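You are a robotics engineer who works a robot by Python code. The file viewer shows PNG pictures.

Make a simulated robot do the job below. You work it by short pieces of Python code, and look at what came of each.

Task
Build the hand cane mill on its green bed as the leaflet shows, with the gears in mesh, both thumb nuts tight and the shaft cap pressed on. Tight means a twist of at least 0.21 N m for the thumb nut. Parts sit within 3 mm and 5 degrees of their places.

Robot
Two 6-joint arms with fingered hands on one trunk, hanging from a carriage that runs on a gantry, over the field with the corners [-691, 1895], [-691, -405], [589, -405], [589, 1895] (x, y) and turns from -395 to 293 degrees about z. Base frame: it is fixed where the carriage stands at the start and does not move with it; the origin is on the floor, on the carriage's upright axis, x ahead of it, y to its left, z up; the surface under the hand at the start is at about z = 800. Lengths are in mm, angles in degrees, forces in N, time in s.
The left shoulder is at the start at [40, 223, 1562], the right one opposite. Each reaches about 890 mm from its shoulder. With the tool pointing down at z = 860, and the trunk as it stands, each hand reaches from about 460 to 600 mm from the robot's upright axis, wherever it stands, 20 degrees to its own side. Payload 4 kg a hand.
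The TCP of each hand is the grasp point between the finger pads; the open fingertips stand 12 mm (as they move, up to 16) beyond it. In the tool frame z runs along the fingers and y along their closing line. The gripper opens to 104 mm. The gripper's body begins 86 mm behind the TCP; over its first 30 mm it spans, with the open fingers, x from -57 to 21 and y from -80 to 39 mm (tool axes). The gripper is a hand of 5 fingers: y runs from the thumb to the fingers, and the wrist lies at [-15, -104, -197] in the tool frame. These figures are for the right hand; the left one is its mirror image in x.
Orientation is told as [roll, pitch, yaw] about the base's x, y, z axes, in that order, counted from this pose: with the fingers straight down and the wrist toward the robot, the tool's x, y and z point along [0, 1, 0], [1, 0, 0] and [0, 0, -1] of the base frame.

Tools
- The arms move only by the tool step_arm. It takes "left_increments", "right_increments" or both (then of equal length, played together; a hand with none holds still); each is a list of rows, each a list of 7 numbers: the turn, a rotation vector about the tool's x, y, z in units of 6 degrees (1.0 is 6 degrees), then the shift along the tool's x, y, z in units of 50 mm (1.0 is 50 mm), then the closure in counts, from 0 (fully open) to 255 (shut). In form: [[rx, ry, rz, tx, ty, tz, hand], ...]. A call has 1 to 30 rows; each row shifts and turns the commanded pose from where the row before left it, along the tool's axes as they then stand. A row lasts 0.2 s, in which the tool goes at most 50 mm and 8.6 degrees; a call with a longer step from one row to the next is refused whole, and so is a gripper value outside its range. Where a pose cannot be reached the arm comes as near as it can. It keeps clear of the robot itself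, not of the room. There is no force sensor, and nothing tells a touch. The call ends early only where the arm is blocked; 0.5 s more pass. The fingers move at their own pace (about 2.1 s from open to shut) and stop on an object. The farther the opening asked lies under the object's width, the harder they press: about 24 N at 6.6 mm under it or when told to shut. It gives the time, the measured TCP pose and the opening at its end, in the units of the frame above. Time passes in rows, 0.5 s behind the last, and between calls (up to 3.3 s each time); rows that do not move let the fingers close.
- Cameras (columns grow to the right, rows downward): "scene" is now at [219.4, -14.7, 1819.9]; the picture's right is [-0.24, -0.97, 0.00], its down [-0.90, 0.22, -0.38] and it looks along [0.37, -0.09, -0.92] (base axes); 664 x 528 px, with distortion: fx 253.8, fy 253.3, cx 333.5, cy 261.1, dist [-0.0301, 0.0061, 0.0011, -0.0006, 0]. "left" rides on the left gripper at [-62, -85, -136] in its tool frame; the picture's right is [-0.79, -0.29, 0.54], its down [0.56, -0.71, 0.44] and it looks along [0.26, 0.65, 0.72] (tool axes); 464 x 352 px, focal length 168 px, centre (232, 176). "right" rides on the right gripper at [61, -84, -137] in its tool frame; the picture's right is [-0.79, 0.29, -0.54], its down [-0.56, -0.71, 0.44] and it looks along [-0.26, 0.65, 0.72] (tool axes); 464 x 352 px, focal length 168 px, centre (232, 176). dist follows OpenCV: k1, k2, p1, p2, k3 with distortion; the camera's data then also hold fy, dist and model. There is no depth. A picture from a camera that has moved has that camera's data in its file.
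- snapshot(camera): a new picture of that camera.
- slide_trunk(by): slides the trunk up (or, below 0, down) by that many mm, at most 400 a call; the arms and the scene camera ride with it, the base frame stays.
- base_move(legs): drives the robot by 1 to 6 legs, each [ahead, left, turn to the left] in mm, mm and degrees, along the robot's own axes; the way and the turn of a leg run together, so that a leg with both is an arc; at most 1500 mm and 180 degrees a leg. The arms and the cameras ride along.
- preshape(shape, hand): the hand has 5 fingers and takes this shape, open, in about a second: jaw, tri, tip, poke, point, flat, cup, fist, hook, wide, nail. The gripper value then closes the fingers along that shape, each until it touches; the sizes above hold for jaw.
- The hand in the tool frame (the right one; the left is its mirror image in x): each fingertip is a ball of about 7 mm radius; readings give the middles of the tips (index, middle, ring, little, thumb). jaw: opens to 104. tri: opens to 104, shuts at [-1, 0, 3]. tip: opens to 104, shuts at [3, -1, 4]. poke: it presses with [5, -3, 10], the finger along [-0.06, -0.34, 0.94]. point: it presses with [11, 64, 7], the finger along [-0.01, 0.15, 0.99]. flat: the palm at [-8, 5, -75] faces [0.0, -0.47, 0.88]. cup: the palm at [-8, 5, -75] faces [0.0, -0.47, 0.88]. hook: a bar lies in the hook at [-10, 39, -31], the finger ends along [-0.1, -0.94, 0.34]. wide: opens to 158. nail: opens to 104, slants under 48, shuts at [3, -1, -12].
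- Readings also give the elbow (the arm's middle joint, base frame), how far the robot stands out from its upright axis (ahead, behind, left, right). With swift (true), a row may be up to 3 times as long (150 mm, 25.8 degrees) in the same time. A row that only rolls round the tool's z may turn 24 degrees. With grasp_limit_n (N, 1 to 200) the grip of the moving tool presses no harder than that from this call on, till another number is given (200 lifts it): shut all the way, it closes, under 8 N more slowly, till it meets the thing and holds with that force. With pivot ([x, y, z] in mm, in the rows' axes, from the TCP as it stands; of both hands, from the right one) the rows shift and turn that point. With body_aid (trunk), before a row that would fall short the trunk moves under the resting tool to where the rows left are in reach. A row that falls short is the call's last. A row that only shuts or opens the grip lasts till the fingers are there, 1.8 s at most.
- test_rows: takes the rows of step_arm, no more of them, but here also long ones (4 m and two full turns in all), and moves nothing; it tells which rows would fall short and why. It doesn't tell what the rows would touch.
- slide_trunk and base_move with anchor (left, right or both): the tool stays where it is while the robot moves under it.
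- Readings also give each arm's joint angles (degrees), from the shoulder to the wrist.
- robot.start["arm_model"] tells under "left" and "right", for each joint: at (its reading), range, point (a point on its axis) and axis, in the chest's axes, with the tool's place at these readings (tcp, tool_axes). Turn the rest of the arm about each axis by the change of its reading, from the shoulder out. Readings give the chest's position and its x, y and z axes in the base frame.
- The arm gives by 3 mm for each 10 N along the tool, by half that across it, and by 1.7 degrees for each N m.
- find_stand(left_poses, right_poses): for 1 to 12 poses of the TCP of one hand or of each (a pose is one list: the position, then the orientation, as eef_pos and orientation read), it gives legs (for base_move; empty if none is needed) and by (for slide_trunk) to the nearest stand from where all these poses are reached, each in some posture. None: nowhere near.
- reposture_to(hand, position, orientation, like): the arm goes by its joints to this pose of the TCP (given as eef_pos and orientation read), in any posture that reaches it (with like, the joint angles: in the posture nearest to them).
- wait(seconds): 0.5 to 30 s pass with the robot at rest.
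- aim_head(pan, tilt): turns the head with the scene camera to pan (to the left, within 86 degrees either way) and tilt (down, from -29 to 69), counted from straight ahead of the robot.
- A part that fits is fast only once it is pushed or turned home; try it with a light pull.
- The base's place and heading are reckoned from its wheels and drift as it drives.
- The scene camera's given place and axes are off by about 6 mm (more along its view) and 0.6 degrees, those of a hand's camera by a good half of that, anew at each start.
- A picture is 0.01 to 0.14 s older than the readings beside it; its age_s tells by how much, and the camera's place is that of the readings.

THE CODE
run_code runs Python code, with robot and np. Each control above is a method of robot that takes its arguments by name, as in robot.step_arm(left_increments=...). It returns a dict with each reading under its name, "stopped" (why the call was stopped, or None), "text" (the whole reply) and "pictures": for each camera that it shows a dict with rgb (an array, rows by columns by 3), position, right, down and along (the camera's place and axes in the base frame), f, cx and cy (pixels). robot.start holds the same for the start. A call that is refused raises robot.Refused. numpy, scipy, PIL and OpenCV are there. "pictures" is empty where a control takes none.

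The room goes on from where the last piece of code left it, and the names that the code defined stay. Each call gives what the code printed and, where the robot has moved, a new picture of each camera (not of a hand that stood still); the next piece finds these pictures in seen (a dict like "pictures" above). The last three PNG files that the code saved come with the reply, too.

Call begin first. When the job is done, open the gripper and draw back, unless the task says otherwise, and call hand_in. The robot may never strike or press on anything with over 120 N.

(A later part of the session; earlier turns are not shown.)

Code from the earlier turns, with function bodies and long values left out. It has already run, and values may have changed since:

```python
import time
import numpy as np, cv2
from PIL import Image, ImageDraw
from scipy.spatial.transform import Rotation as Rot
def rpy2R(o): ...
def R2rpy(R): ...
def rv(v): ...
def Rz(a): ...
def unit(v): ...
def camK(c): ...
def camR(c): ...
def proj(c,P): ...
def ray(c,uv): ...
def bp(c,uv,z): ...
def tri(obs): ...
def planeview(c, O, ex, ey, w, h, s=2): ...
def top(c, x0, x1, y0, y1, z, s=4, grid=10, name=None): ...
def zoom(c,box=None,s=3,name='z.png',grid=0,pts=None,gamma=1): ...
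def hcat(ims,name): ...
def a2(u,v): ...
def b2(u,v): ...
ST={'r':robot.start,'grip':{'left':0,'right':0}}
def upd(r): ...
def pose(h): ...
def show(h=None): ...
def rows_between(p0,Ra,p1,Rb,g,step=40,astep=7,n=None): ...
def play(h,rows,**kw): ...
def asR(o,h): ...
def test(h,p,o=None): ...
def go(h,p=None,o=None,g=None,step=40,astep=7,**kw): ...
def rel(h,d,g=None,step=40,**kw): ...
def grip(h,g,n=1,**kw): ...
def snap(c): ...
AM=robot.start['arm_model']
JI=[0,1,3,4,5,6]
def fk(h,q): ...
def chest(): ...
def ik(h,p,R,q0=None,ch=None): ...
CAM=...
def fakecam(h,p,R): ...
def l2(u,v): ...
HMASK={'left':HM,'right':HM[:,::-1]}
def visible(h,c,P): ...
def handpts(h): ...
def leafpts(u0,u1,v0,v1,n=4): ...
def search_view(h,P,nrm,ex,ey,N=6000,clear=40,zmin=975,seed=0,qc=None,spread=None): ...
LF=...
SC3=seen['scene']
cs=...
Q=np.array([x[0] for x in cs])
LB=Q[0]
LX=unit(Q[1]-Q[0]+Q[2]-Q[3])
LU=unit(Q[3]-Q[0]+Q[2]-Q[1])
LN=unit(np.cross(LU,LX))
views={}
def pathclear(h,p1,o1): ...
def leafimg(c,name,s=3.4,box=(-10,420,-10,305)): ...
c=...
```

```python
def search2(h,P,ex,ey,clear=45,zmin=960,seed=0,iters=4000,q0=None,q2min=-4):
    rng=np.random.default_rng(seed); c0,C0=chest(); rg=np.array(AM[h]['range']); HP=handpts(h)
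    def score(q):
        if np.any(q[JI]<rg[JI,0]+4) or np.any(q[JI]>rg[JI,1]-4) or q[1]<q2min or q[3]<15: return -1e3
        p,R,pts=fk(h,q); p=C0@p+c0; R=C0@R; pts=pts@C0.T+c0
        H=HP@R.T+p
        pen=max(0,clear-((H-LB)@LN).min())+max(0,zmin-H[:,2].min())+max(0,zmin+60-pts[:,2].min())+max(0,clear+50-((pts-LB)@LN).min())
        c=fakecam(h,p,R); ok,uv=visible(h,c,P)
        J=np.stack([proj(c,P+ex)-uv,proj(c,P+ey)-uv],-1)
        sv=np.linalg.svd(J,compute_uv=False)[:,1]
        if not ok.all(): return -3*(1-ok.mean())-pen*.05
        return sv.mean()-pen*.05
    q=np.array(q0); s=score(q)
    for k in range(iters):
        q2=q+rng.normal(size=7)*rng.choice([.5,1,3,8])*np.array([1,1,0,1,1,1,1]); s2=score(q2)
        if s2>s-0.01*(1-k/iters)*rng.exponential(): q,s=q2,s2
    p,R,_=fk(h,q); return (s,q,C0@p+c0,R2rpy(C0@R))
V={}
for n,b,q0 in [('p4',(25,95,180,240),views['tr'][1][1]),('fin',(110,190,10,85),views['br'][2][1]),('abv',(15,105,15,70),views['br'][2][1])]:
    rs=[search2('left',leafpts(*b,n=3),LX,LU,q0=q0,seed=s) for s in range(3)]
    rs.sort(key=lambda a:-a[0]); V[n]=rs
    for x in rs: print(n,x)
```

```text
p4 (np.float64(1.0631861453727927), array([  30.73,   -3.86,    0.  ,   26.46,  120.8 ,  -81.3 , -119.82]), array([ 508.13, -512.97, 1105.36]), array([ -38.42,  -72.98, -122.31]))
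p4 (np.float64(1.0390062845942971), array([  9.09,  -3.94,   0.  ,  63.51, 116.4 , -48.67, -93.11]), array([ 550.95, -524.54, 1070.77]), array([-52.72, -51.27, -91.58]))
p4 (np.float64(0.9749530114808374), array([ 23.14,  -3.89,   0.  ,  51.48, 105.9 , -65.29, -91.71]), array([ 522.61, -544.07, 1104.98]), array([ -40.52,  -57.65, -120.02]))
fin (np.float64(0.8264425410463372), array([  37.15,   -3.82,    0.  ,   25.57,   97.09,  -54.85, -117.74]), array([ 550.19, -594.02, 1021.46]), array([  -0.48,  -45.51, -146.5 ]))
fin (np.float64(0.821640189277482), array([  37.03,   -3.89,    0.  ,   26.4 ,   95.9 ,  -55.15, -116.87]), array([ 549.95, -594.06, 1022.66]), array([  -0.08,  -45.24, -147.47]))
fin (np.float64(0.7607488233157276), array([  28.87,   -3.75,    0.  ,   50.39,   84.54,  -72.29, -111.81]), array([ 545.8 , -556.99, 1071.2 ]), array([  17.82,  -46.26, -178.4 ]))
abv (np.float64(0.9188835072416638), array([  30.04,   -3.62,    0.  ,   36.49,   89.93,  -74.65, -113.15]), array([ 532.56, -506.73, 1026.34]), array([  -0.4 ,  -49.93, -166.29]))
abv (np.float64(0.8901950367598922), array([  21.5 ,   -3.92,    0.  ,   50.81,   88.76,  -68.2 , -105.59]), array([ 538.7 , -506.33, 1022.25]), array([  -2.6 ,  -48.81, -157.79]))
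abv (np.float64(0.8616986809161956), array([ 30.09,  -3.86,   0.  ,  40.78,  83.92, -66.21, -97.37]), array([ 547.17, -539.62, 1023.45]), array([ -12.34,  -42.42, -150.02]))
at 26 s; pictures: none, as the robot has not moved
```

```python
for n,v,box in [('fin',V['fin'][0],(10,210,0,180)),('abv',V['abv'][1],(0,200,0,180)),('p4',V['p4'][1],(0,200,90,270))]:
    pc=pathclear('left',v[2],v[3]); t=test('left',v[2],v[3])['text']; print(pc,t[:150])
    if pc[0]>30 and pc[1]>950 and t.startswith('every'):
        go('left',v[2],v[3],step=25,astep=5); c=snap('left'); LF.append(c); leafimg(c,f'lf{n}.png',6,box)
show('left')
```

```text
(np.float64(107.0390024884345), np.float64(964.8862645914553)) every row is in reach
left fingertips at the last pose, as now bent (base frame): [[508.0, -607.0, 1060.0], [518.0, -626.0, 1060.0], [532.0, -642.0, 1
(np.float64(100.85060901269763), np.float64(962.0295122274927)) every row is in reach
left fingertips at the last pose, as now bent (base frame): [[498.0, -511.0, 1064.0], [504.0, -531.0, 1063.0], [514.0, -550.0, 1
(np.float64(101.48920685071106), np.float64(961.8748134782912)) every row is in reach
left fingertips at the last pose, as now bent (base frame): [[540.0, -556.0, 1120.0], [552.0, -570.0, 1110.0], [567.0, -582.0, 1
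left [550.8, -526.1, 1070.0] [-53.2, -51.3, -91.1] w 103.7 jaw q [9.3, -3.9, 0.0, 63.2, 117.0, -48.8, -93.4] elb [758.8, -111.9, 1226.0]
at 31 s; pictures: scene, left, lffin.png, lfabv.png, lfp4.png
```

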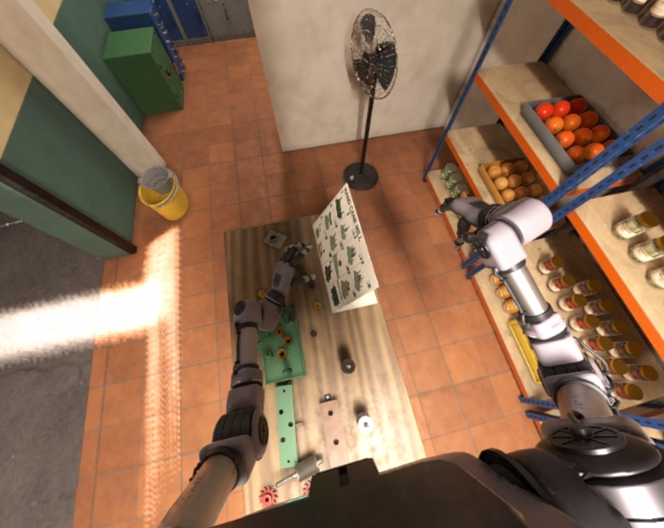

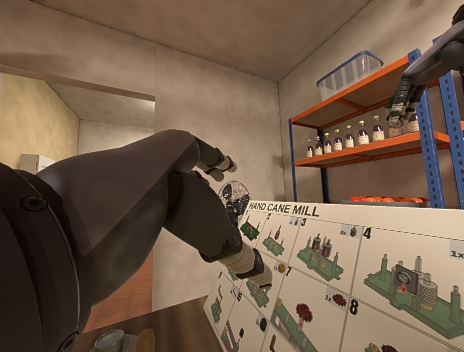

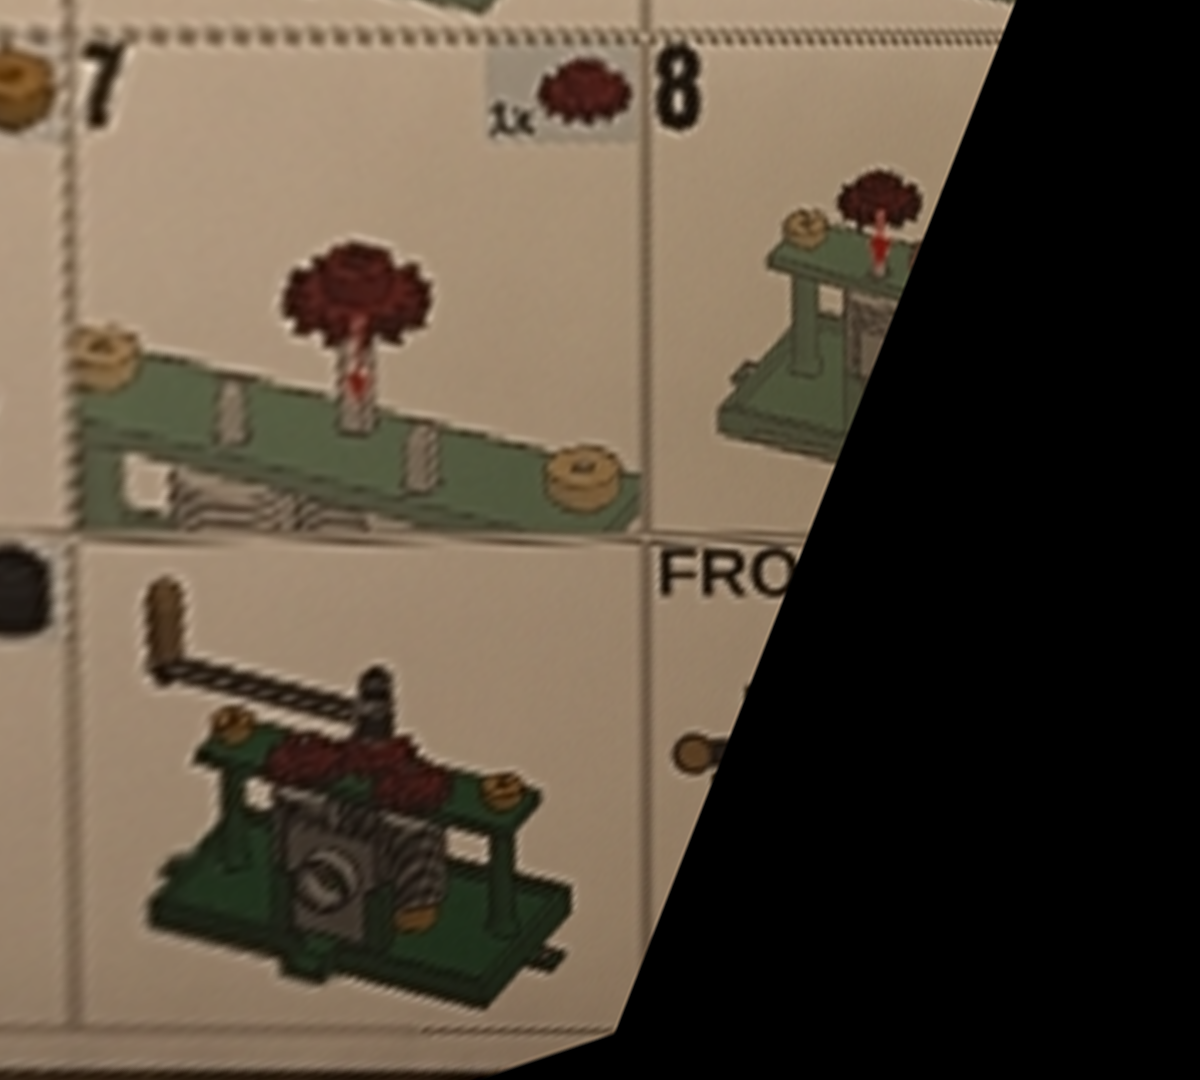

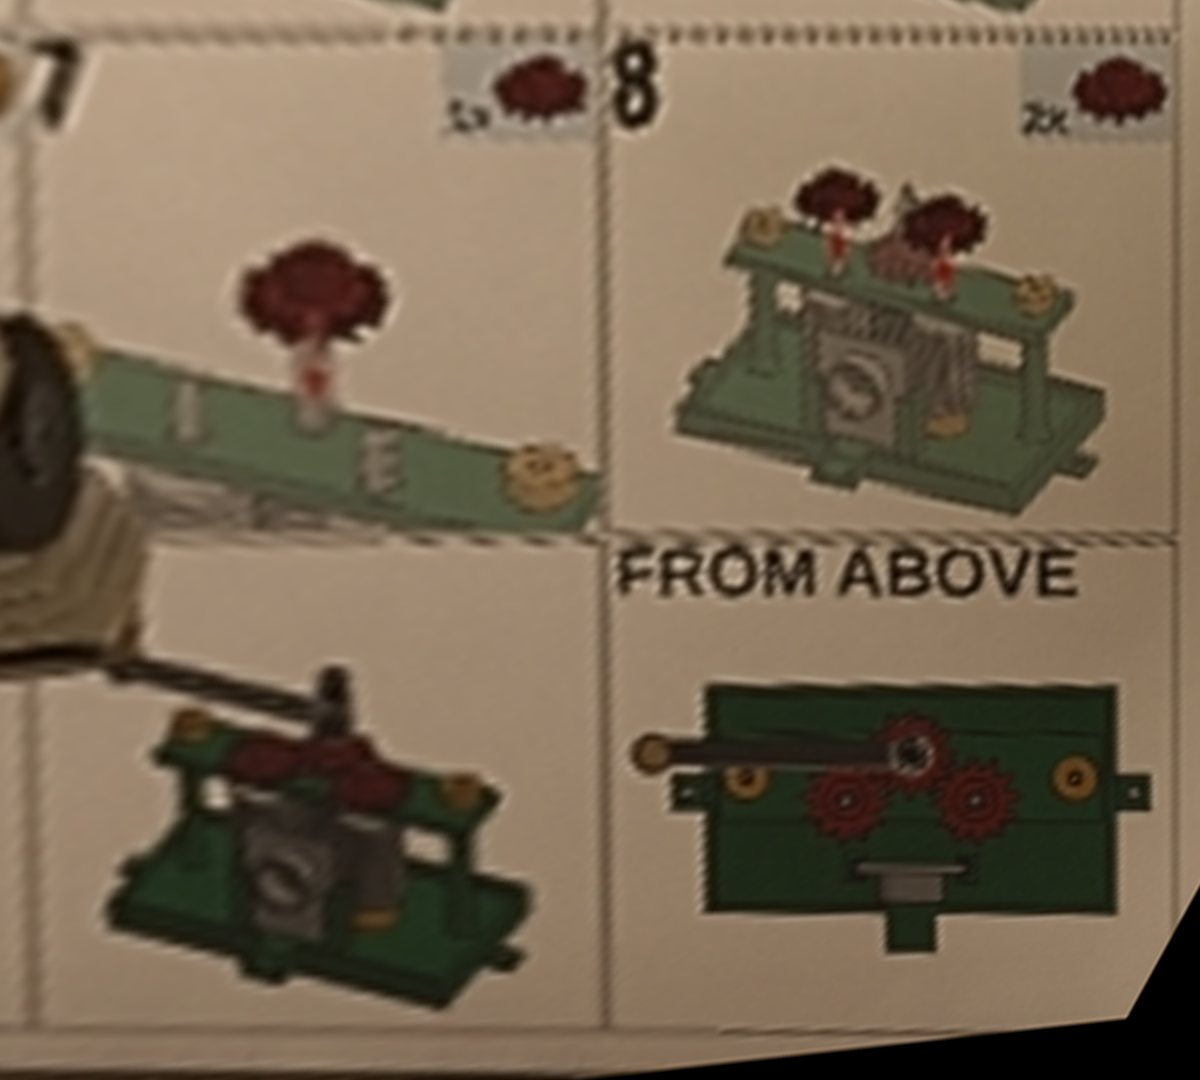

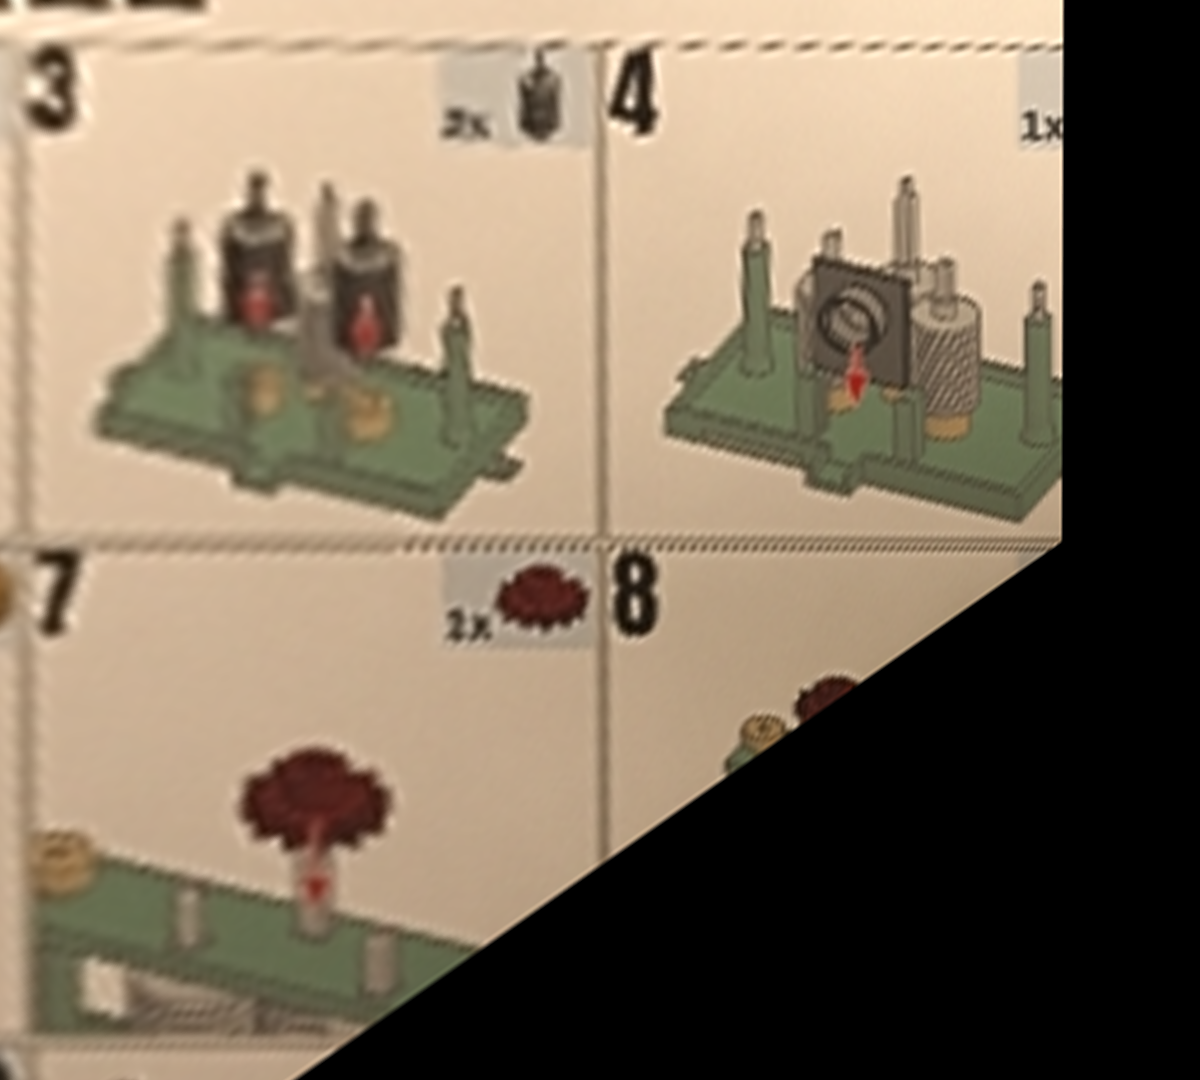

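```python
lib=r'''
import scipy.sparse as sp
CAL={'left':np.zeros(6),'right':np.zeros(6),'scene':np.zeros(6)}
def corr(c,x):
    M=camR(c); d=dict(c); d['position']=c['position']+M@x[3:6]; W=M@rv(x[:3])
    d['right'],d['down'],d['along']=W[:,0],W[:,1],W[:,2]; return d
def gray(a): return cv2.cvtColor(a,cv2.COLOR_RGB2GRAY).astype(np.float32)
def plane_tracks(cams,hs,O,ex,ey,w,h,s=1.5,patch=14,srch=22,ref=None,thr=.85,nf=80):
    ims=[];ms=[]
    for c,hh in zip(cams,hs):
        ims.append(gray(planeview(c,O,ex,ey,w,h,s)))
        d=dict(c); m=np.ones(c['rgb'].shape[:2],np.uint8)*255
        if hh in HMASK: m[HMASK[hh]>0]=0
        m[:2]=0;m[-2:]=0;m[:,:2]=0;m[:,-2:]=0
        d['rgb']=m; ms.append(planeview(d,O,ex,ey,w,h,s)>250)
    tr=[]
    for r in (ref if ref is not None else range(len(cams))):
        mk=cv2.erode(ms[r].astype(np.uint8),np.ones((2*patch+3,)*2,np.uint8),borderValue=0)
        f=cv2.goodFeaturesToTrack(cv2.GaussianBlur(ims[r],(0,0),1.5),nf,0.03,patch,mask=mk,blockSize=patch)
        if f is None: continue
        for x,y in f.reshape(-1,2).astype(int):
            T=ims[r][y-patch:y+patch+1,x-patch:x+patch+1]; ob=[]
            for j in range(len(cams)):
                if j==r: X,Y=x,y
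                else:
                    x0,y0=max(0,x-patch-srch),max(0,y-patch-srch)
                    W=ims[j][y0:y+patch+srch+1,x0:x+patch+srch+1]
                    m=cv2.matchTemplate(W,T,cv2.TM_CCOEFF_NORMED); _,mx,_,(a,b)=cv2.minMaxLoc(m)
                    if mx<thr or a<1 or b<1 or a>m.shape[1]-2 or b>m.shape[0]-2: continue
                    if not ms[j][y0+b:y0+b+2*patch+1,x0+a:x0+a+2*patch+1].all(): continue
                    g=np.array([m[b,a+1]-m[b,a-1],m[b+1,a]-m[b-1,a]])/2
                    H=np.array([[m[b,a+1]+m[b,a-1]-2*m[b,a],0],[0,m[b+1,a]+m[b-1,a]-2*m[b,a]]]); H[0,1]=H[1,0]=(m[b+1,a+1]+m[b-1,a-1]-m[b+1,a-1]-m[b-1,a+1])/4
                    if np.linalg.eigvalsh(H).max()>-0.004: continue
                    d=-np.linalg.solve(H,g)
                    if abs(d).max()>1: continue
                    X,Y=x0+a+patch+d[0],y0+b+patch+d[1]
                P=np.array(O)+np.array(ex)*(X+.5)/s+np.array(ey)*(Y+.5)/s
                ob.append((j,proj(cams[j],P)))
            if len(ob)>=3: tr.append((np.array(O)+np.array(ex)*(x+.5)/s+np.array(ey)*(y+.5)/s,ob))
    return tr
def BA(cams,hs,tr,sp_=0.3,sr=0.06,free=('left','right','scene'),groups=None,verbose=True,prior=(.5,4.)):
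    names=list(free); n=len(cams); m=len(tr)
    groups=groups or [0]*n; ng=max(groups)
    ci=np.array([j for t in tr for j,_ in t[1]]); pi=np.array([i for i,t in enumerate(tr) for _ in t[1]]); uv=np.array([u for t in tr for _,u in t[1]])
    a=6*len(names); b=a+6*n; g=b+3*ng
    def getc(x,j):
        he=x[6*names.index(hs[j]):][:6] if hs[j] in names else CAL[hs[j]]
        c=corr(corr(cams[j],he),x[a+6*j:a+6*j+6])
        if groups[j]>0:
            t=x[b+3*(groups[j]-1):][:3]; Rr=Rz(t[2]); o=np.array([700,-300,0.])
            c['position']=Rr@(c['position']-o)+o+[t[0],t[1],0]
            for k in('right','down','along'): c[k]=Rr@c[k]
        return c
    def f(x):
        P=x[g:].reshape(-1,3); r=np.zeros_like(uv)
        for j in range(n):
            k=ci==j
            if k.any(): r[k]=proj(getc(x,j),P[pi[k]])-uv[k]
        r=r/0.4; nr=np.linalg.norm(r,axis=1,keepdims=True)+1e-9; r=r*np.sqrt(4*np.log1p(nr**2/4))/nr
        return np.r_[r.ravel(),(x[:a].reshape(-1,6)/([prior[0]]*3+[prior[1]]*3)).ravel(),(x[a:b].reshape(-1,6)/([sr]*3+[sp_]*3)).ravel(),x[b:g]/30]
    x=np.r_[np.concatenate([CAL[k] for k in names]) if names else [],np.zeros(g-a),np.array([t[0] for t in tr]).ravel()]
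    no=len(ci); lam=1e-3; r=f(x)
    for it in range(40):
        J=sp.lil_matrix((len(r),len(x)))
        Jc=np.zeros((len(r),g))
        for k in range(g):
            x2=x.copy(); x2[k]+=1e-4; Jc[:,k]=(f(x2)-r)/1e-4
        rows=[];cols=[];vals=[]
        for k in range(3):
            x2=x.copy(); x2[g+k::3]+=1e-4; d=((f(x2)-r)/1e-4)[:2*no]
            rows+=list(range(2*no)); cols+=list(np.repeat(3*pi+k,2)); vals+=list(d)
        J=sp.hstack([sp.csr_matrix(Jc),sp.csr_matrix((vals,(rows,cols)),shape=(len(r),3*m))]).tocsr()
        H=(J.T@J).toarray(); gr=J.T@r
        while lam<1e6:
            dx=-np.linalg.solve(H+lam*np.eye(len(x)),gr); r2=f(x+dx)
            if r2@r2<r@r: break
            lam*=10
        done=r@r-r2@r2<1e-2
        if r2@r2<r@r: x=x+dx; r=r2; lam=max(lam/10,1e-6)
        if done: break
    sd=np.sqrt(np.diag(np.linalg.inv(H+1e-6*np.eye(len(x))))[:a])
    if verbose:
        print('obs',no,'median px',np.median(np.linalg.norm(r[:2*no].reshape(-1,2),axis=1))*.4,'it',it)
        for i,k in enumerate(names): print(k,x[6*i:6*i+6],'+-',sd[6*i:6*i+6])
        print(x[a:b].reshape(-1,6)); print(x[b:g])
    return {k:x[6*i:6*i+6] for i,k in enumerate(names)},x[g:].reshape(-1,3),[getc(x,j) for j in range(n)]
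'''
open('lib4.py','w').write(lib); exec(lib)
t0=time.time()
trL=plane_tracks(LF,['left']*len(LF),LB+LU*294+LX*410,-LX,-LU,410,294,s=1.2,patch=13,srch=12,ref=[1,2,3,4],nf=50)
print(len(trL),[sum(j==k for t in trL for j,_ in t[1]) for k in range(len(LF))])
he,P,cc=BA(LF,['left']*len(LF),trL,free=('left',)); print(time.time()-t0)
print(np.std((P-LB)@LN),np.mean((P-LB)@LN))
```

```text
181 [181, 122, 140, 96, 156, 70, 111]
obs 876 median px 0.04389489651892049 it 39
left [-0.74 -0.19 -0.21 -4.16 -2.08  0.5 ] +- [0.09 0.09 0.1  0.65 0.71 0.78]
[[ 0.02 -0.06 -0.04 -0.19 -0.11  0.03]
 [-0.06  0.08  0.08  0.23  0.37 -0.13]
 [-0.17 -0.08 -0.12 -0.16  0.18 -0.09]
 [ 0.02  0.03  0.02  0.04  0.01 -0.11]
 [ 0.07 -0.    0.03  0.1  -0.15  0.22]
 [ 0.04  0.02 -0.02  0.17 -0.22  0.03]
 [ 0.07  0.    0.04 -0.2  -0.1   0.05]]
[]
10.365103483200073
1.0354647427419752 -9.145147959023726
at 31 s; pictures: none, as the robot has not moved
```

```python
CAL['left']=he['left']
def cam(name):
    c=snap(name); d=corr(c,CAL[name]); d['raw']=c; d['h']=name
    if name!='scene': d['tcp']=pose(name)
    return d
print(test('left',[760,-520,1100],[0,0,-90])['text'][:100])
go('left',[760,-520,1100],[0,0,-90])
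r=upd(robot.base_move(legs=[[230,0,0]])); show()
SV=[]
def tcp_for_cam(h,cp,o):
    return np.array(cp,float)-asR(o,h)@CAM[h][0]
for cp,o_ in [([680,-770,1075],[0,0,-90]),([660,-700,1060],[0,15,-120])]:
    p=tcp_for_cam('left',cp,o_); print(p,ik('left',p,rpy2R(o_)),test('left',p,o_)['text'][:150])
```

```text
left hand would fall short: row 7, 8, 9, 10 (row 7: the arm would meet the robot's body; short by 4.
left [695.0, -748.8, 1091.4] [-15.6, -16.5, -95.8] w 103.7 jaw q [1.4, -12.8, 0.0, 101.5, 12.5, -52.6, -12.7] elb [709.4, -291.4, 1228.1]
right [163.8, -697.5, 1229.9] [0.0, 0.1, -89.0] w 103.7 jaw q [0.7, 42.4, 0.0, 121.9, 33.6, -79.2, 21.3] elb [106.7, -300.3, 1309.0]
base [562.6, -219.3, -88.7] chest [561.2, -219.3, 1562.3] t 35.4
[ 742. -855.  939.] (array([ 39.19,  -8.45,   0.  ,  16.89, -22.69, -20.6 ,  20.85]), np.float64(4.782507455249644e-13)) every row is in reach
left fingertips at the last pose, as now bent (base frame): [[730.0, -913.0, 936.0], [751.0, -914.0, 935.0], [772.0, -914.0, 939
[ 690.24 -771.62  906.63] (array([ 35.3 , -11.54,   0.  ,  25.95,   0.09, -41.87, -26.05]), np.float64(1.7416199612583536e-13)) every row is in reach
left fingertips at the last pose, as now bent (base frame): [[652.0, -814.0, 888.0], [670.0, -825.0, 887.0], [688.0, -836.0, 891
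at 35 s; pictures: scene, right, left
```

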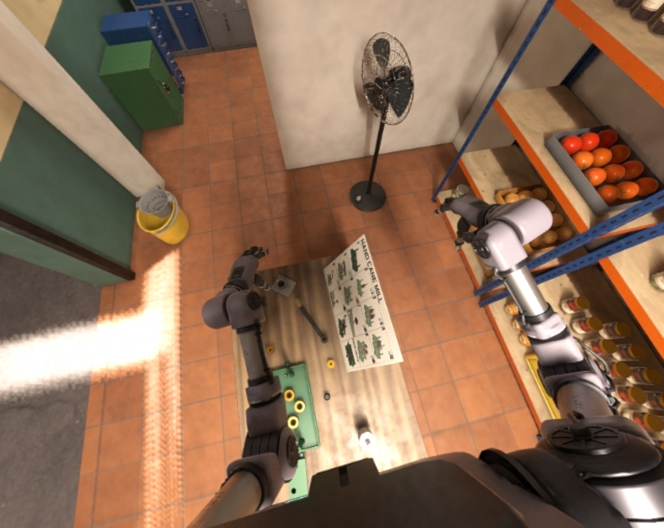

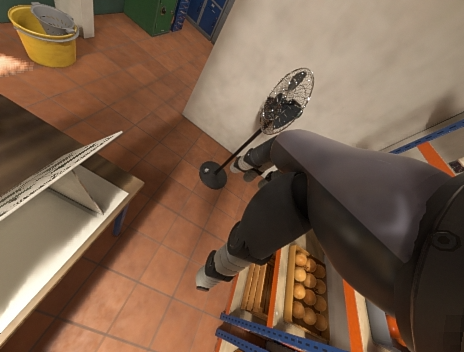

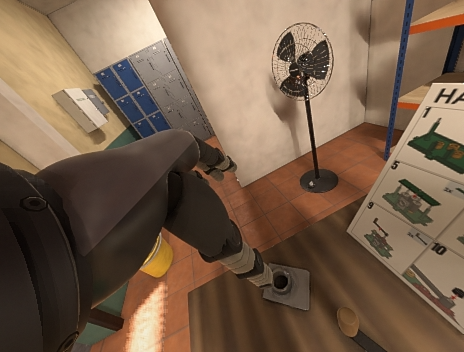

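```python
lib=r'''
class Short(Exception): pass
def play(h,rows,check=True,**kw):
    r=None
    for i in range(0,len(rows),30):
        if check and any(any(abs(v)>1e-9 for v in x[:6]) for x in rows[i:i+30]):
            t=robot.test_rows(**{h+'_increments':rows[i:i+30]})['text']
            if not t.startswith('every'): raise Short(t[:400])
        r=upd(robot.step_arm(**{h+'_increments':rows[i:i+30]},**kw))
        ST['grip'][h]=rows[i:i+30][-1][6]
        for l in r['text'].split('\n'):
            if 'out of reach' in l or 'block' in l or 'short' in l: print('!!',l)
        if r['stopped']: break
    return r
def cam(name):
    c=snap(name); d=corr(c,CAL[name]); d['raw']=c; d['h']=name
    if name!='scene': d['tcp']=pose(name)
    return d
def tcp_for_cam(h,cp,o):
    return np.array(cp,float)-asR(o,h)@CAM[h][0]
'''
open('lib5.py','w').write(lib); exec(lib)
for p,o_ in [([760,-830,960],[0,0,-90]),([730,-740,960],[0,0,-120]),([790,-700,990],[0,0,-100])]:
    go('left',p,o_); SV.append(cam('left'))
show('left')
for i,c in enumerate(SV): zoom(c,(200,100,464,352),5,f's{i}.png')
```

```text
left [790.1, -701.3, 990.3] [0.0, 0.0, -99.6] w 103.7 jaw q [1.1, -4.7, 0.0, 90.1, 3.2, -54.9, -13.1] elb [754.9, -290.7, 1219.3]
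at 40 s; pictures: scene, left, s0.png, s1.png, s2.png
```

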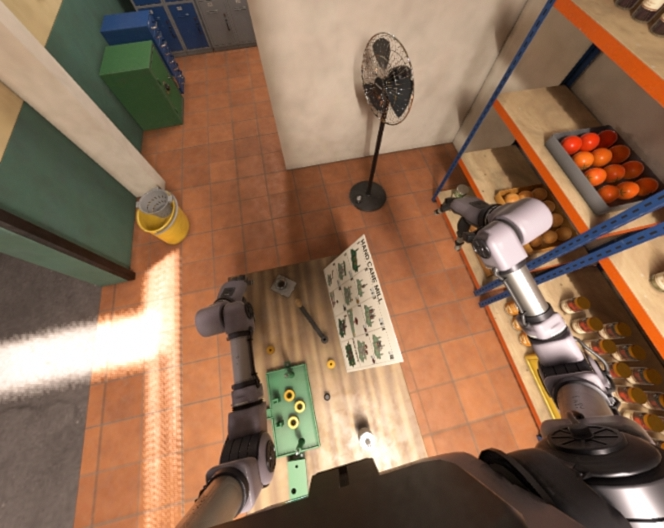

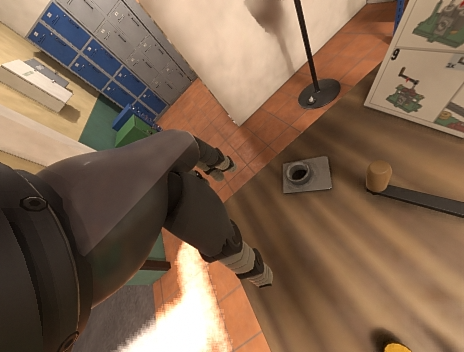

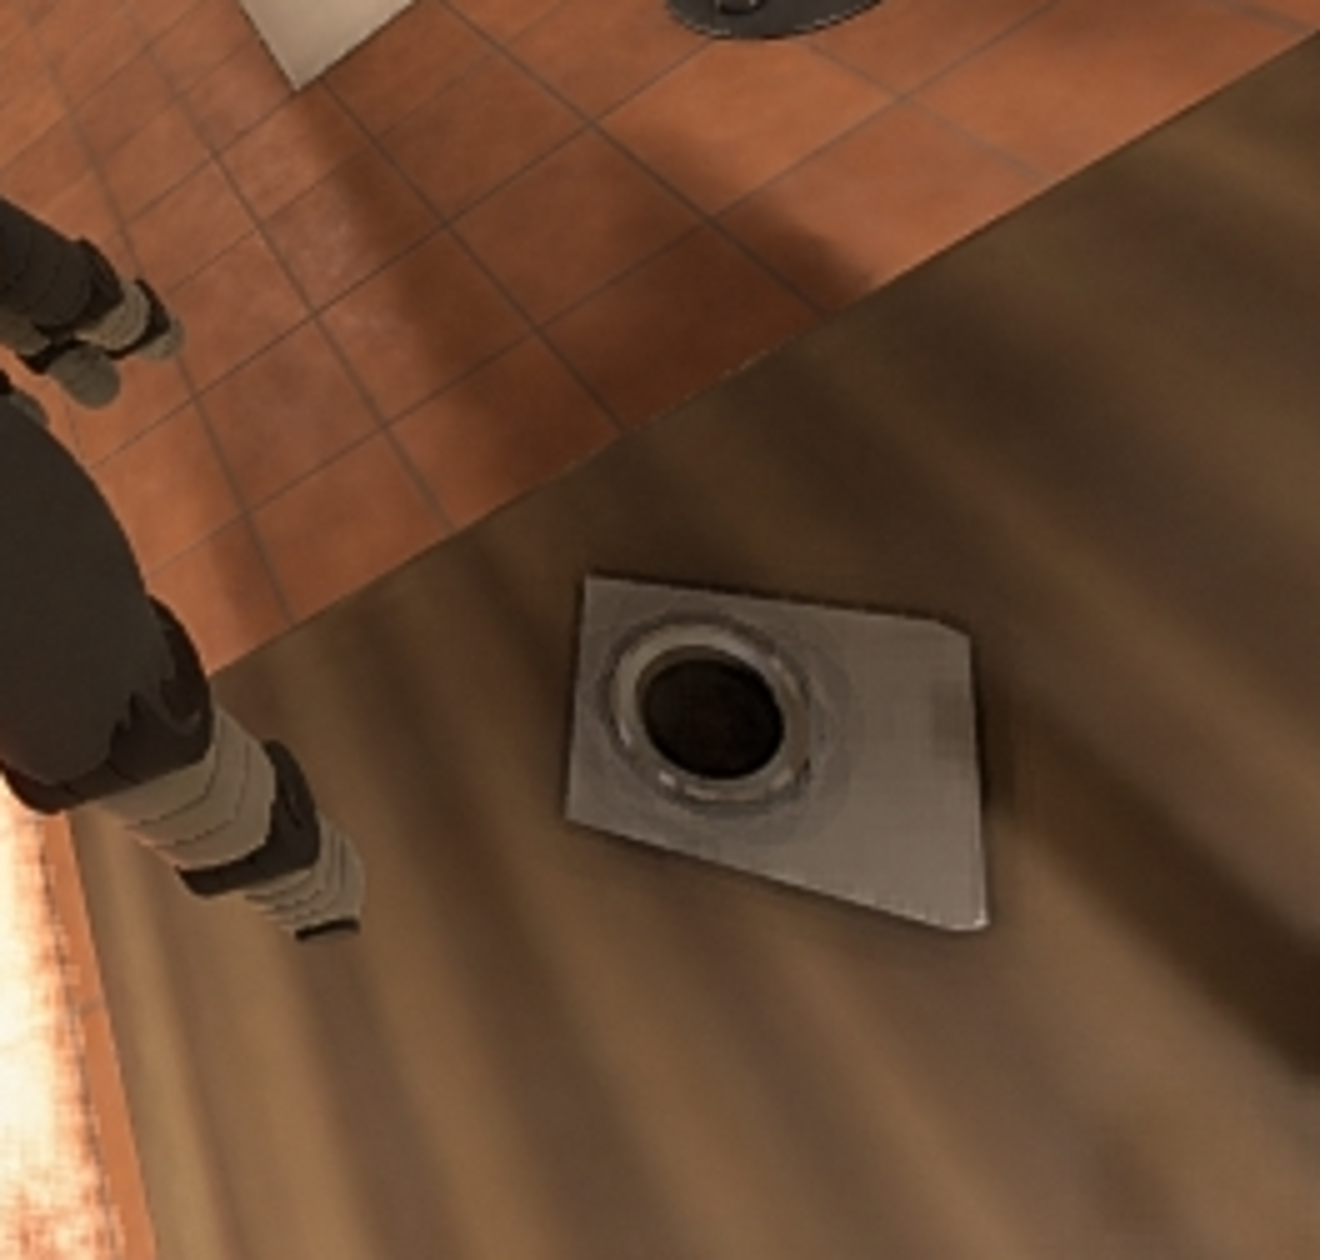

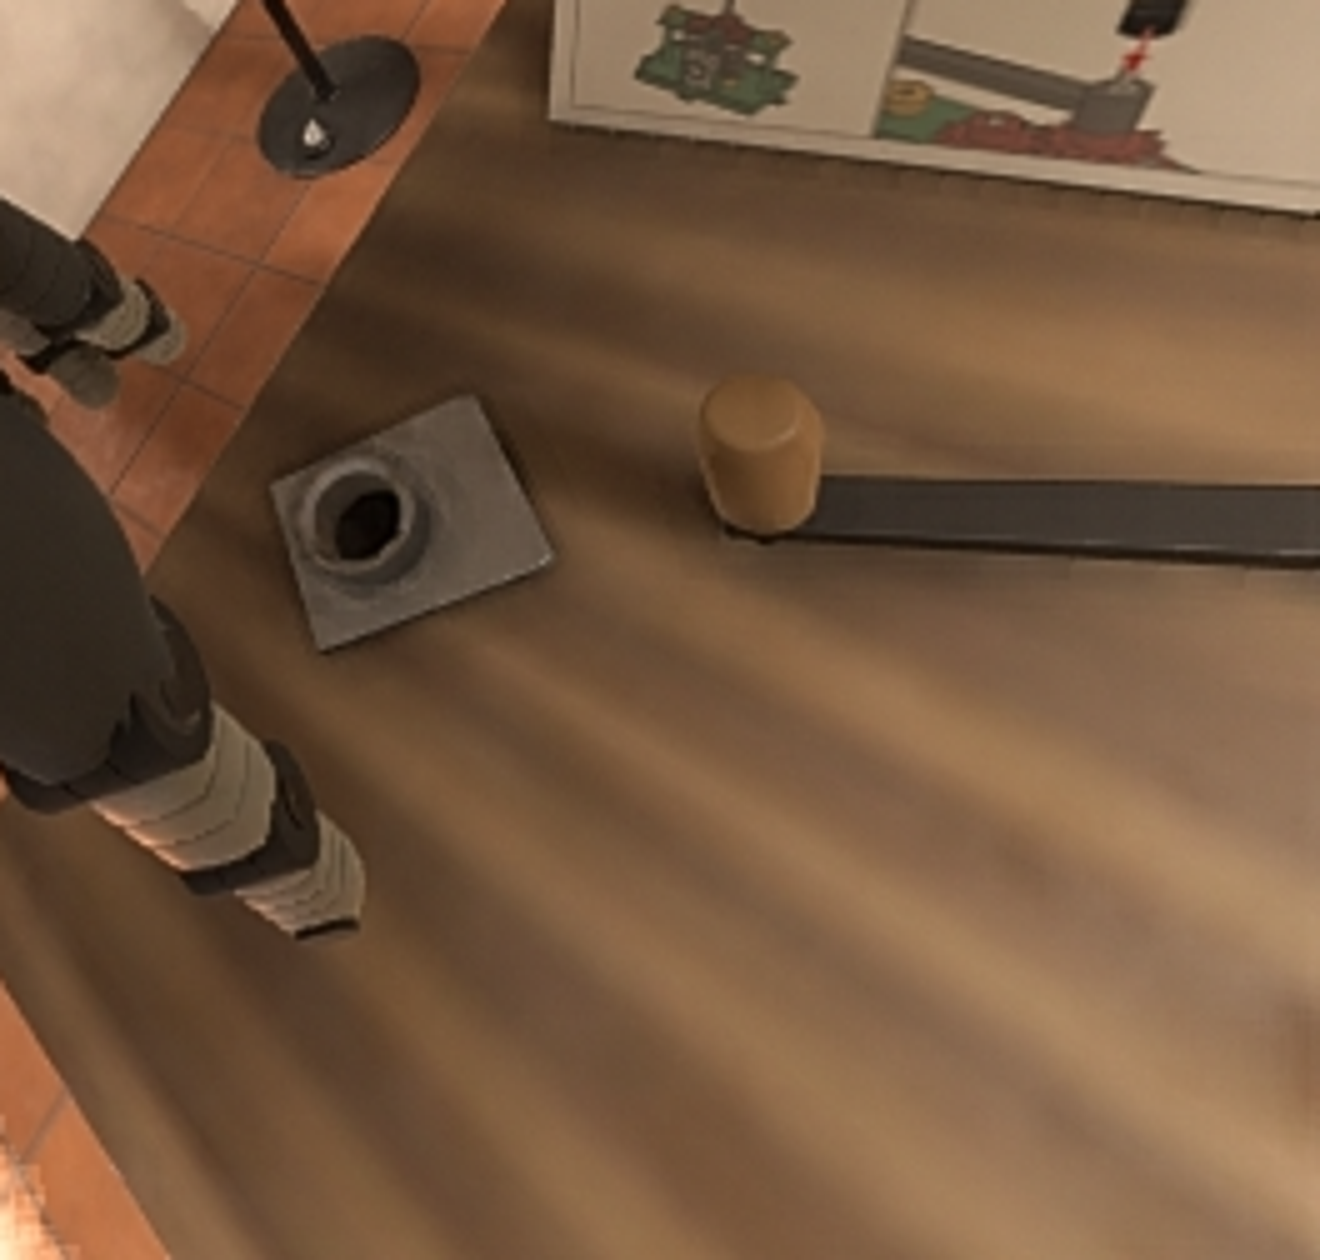

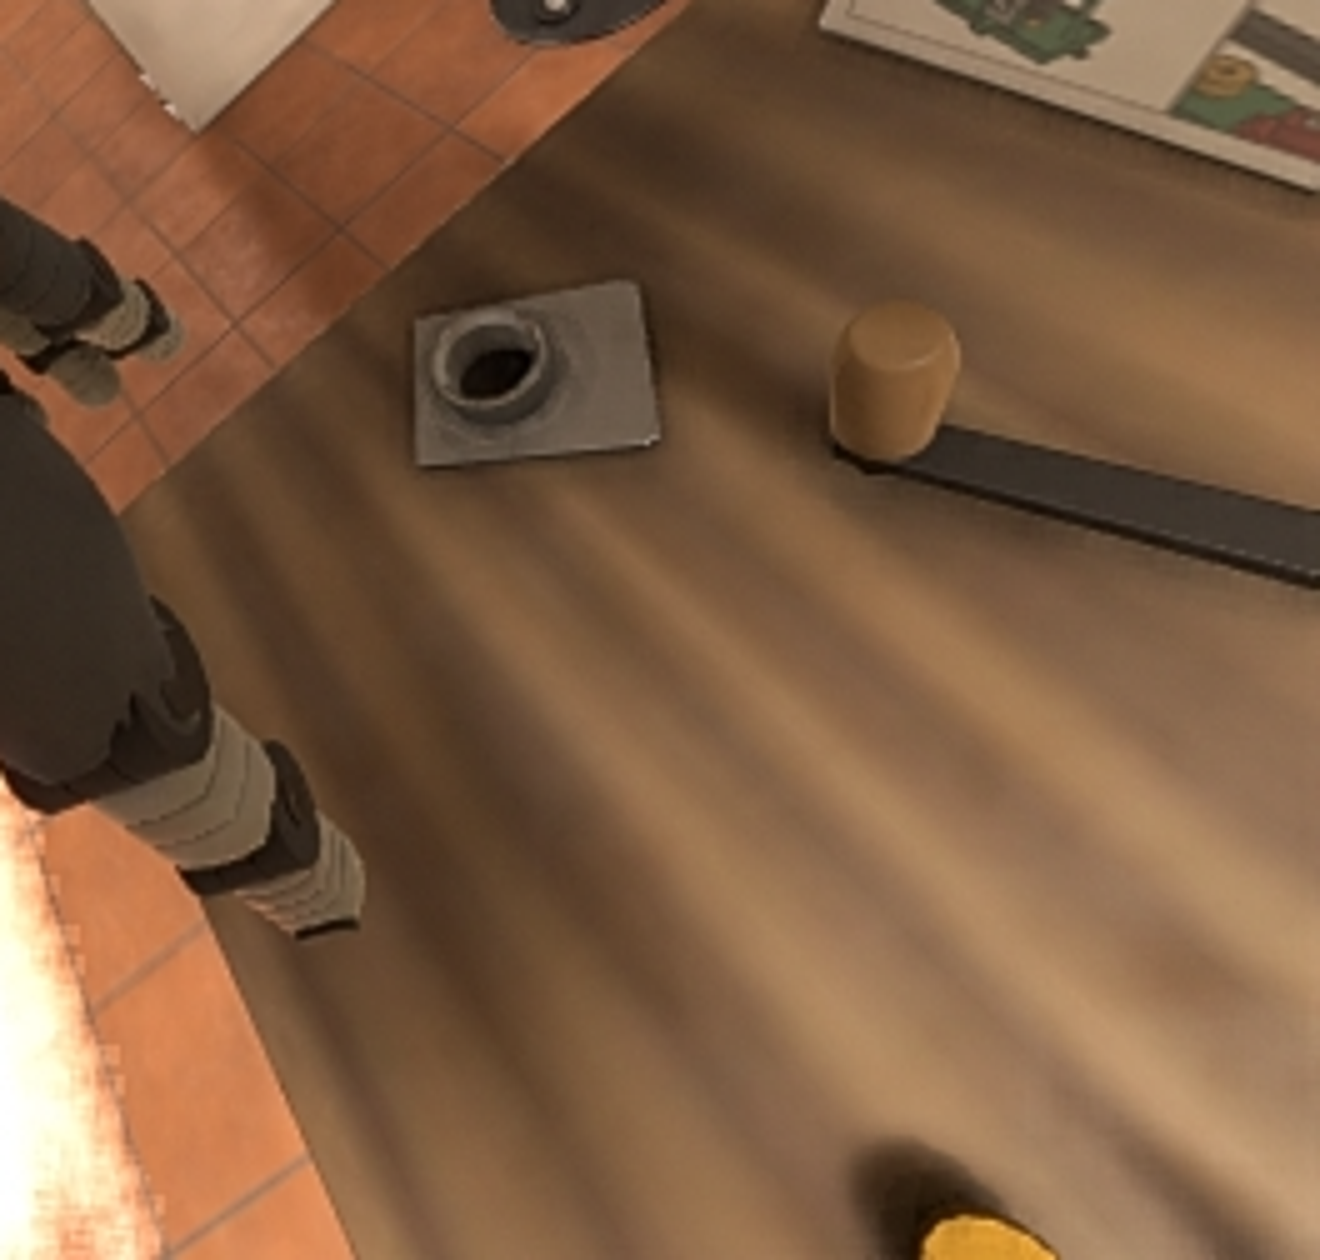

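```python
def z5(u,v): return (200+u/5-.5,100+v/5-.5)
for n,ob in dict(c1=[(587,575),(272,486),(414,320)],c2=[(568,819),(321,650),(418,465)],c3=[(985,926),(553,563),(659,441)],ringtop=[(706,707),(355,512),(488,357)]).items():
    print(n,tri([(SV[i],z5(*u)) for i,u in enumerate(ob)]))
print('knob',tri([(SV[1],z5(753,414)),(SV[2],z5(899,337))]))
print('leaf',tri([(SV[1],z5(553,122)),(SV[2],z5(820,28))]))
hcat([top(SV[0],620,740,-830,-710,820,6,10),top(SV[1],620,740,-830,-710,820,6,10)],'a.png')
```

```text
c1 (array([ 698.06, -836.53,  803.04]), [np.float64(1.0), np.float64(0.4), np.float64(0.9)])
c2 (array([ 741.07, -778.47,  806.43]), [np.float64(0.7), np.float64(0.4), np.float64(0.7)])
c3 (array([ 671.67, -726.94,  802.54]), [np.float64(2.1), np.float64(0.8), np.float64(0.7)])
ringtop (array([ 692.44, -786.53,  823.23]), [np.float64(0.8), np.float64(0.2), np.float64(0.7)])
knob (array([ 635.22, -680.7 ,  887.73]), [np.float64(0.1), np.float64(0.2)])
leaf (array([ 555.41, -773.03,  871.21]), [np.float64(0.3), np.float64(0.4)])
at 40 s; pictures: a.png
```

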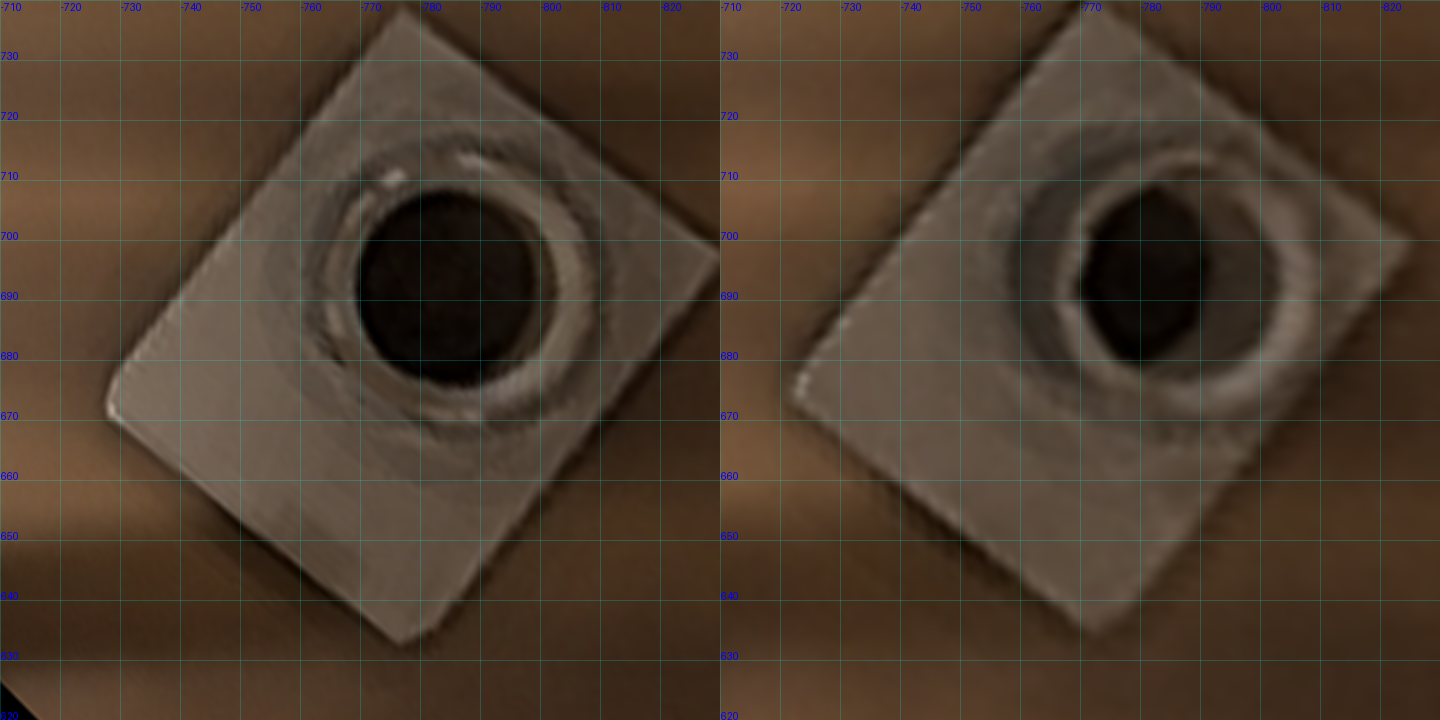

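```python
go('left',[800,-700,1060],[0,0,-90])
r=upd(robot.base_move(legs=[[-330,0,0]])); show()
BV=[]
for p,o_ in [([800,-400,1010],[0,0,-90]),([790,-480,1000],[0,0,-90]),([760,-400,1000],[0,0,-150]),([800,-300,1030],[0,-20,-160]),([800,-330,1030],[0,0,-100])]:
    try:
        go('left',p,o_); BV.append(cam('left'))
    except Short as e: print(p,e)
show('left')
hcat([zoom(c,(200,90,464,352),3,None) for c in BV[:2]],'a.png');hcat([zoom(c,(200,90,464,352),3,None) for c in BV[2:4]],'b.png')
```

```text
left [794.0, -368.0, 1058.9] [-0.2, 0.3, -90.1] w 103.7 jaw q [0.8, -7.1, 0.0, 101.7, -5.4, -65.7, -2.8] elb [737.3, 42.3, 1219.9]
right [157.7, -368.1, 1230.1] [0.0, 0.0, -88.8] w 103.7 jaw q [0.7, 42.5, 0.0, 121.9, 33.6, -79.2, 21.3] elb [99.8, 31.4, 1309.4]
base [558.9, 116.4, -88.8] chest [554.2, 113.2, 1562.4] t 43.0
left [800.0, -329.2, 1031.3] [0.0, 0.1, -100.1] w 103.8 jaw q [-5.1, -2.6, 0.0, 104.4, 5.5, -63.1, -13.2] elb [764.6, 75.9, 1217.6]
at 51 s; pictures: scene, right, left, a.png, b.png
```

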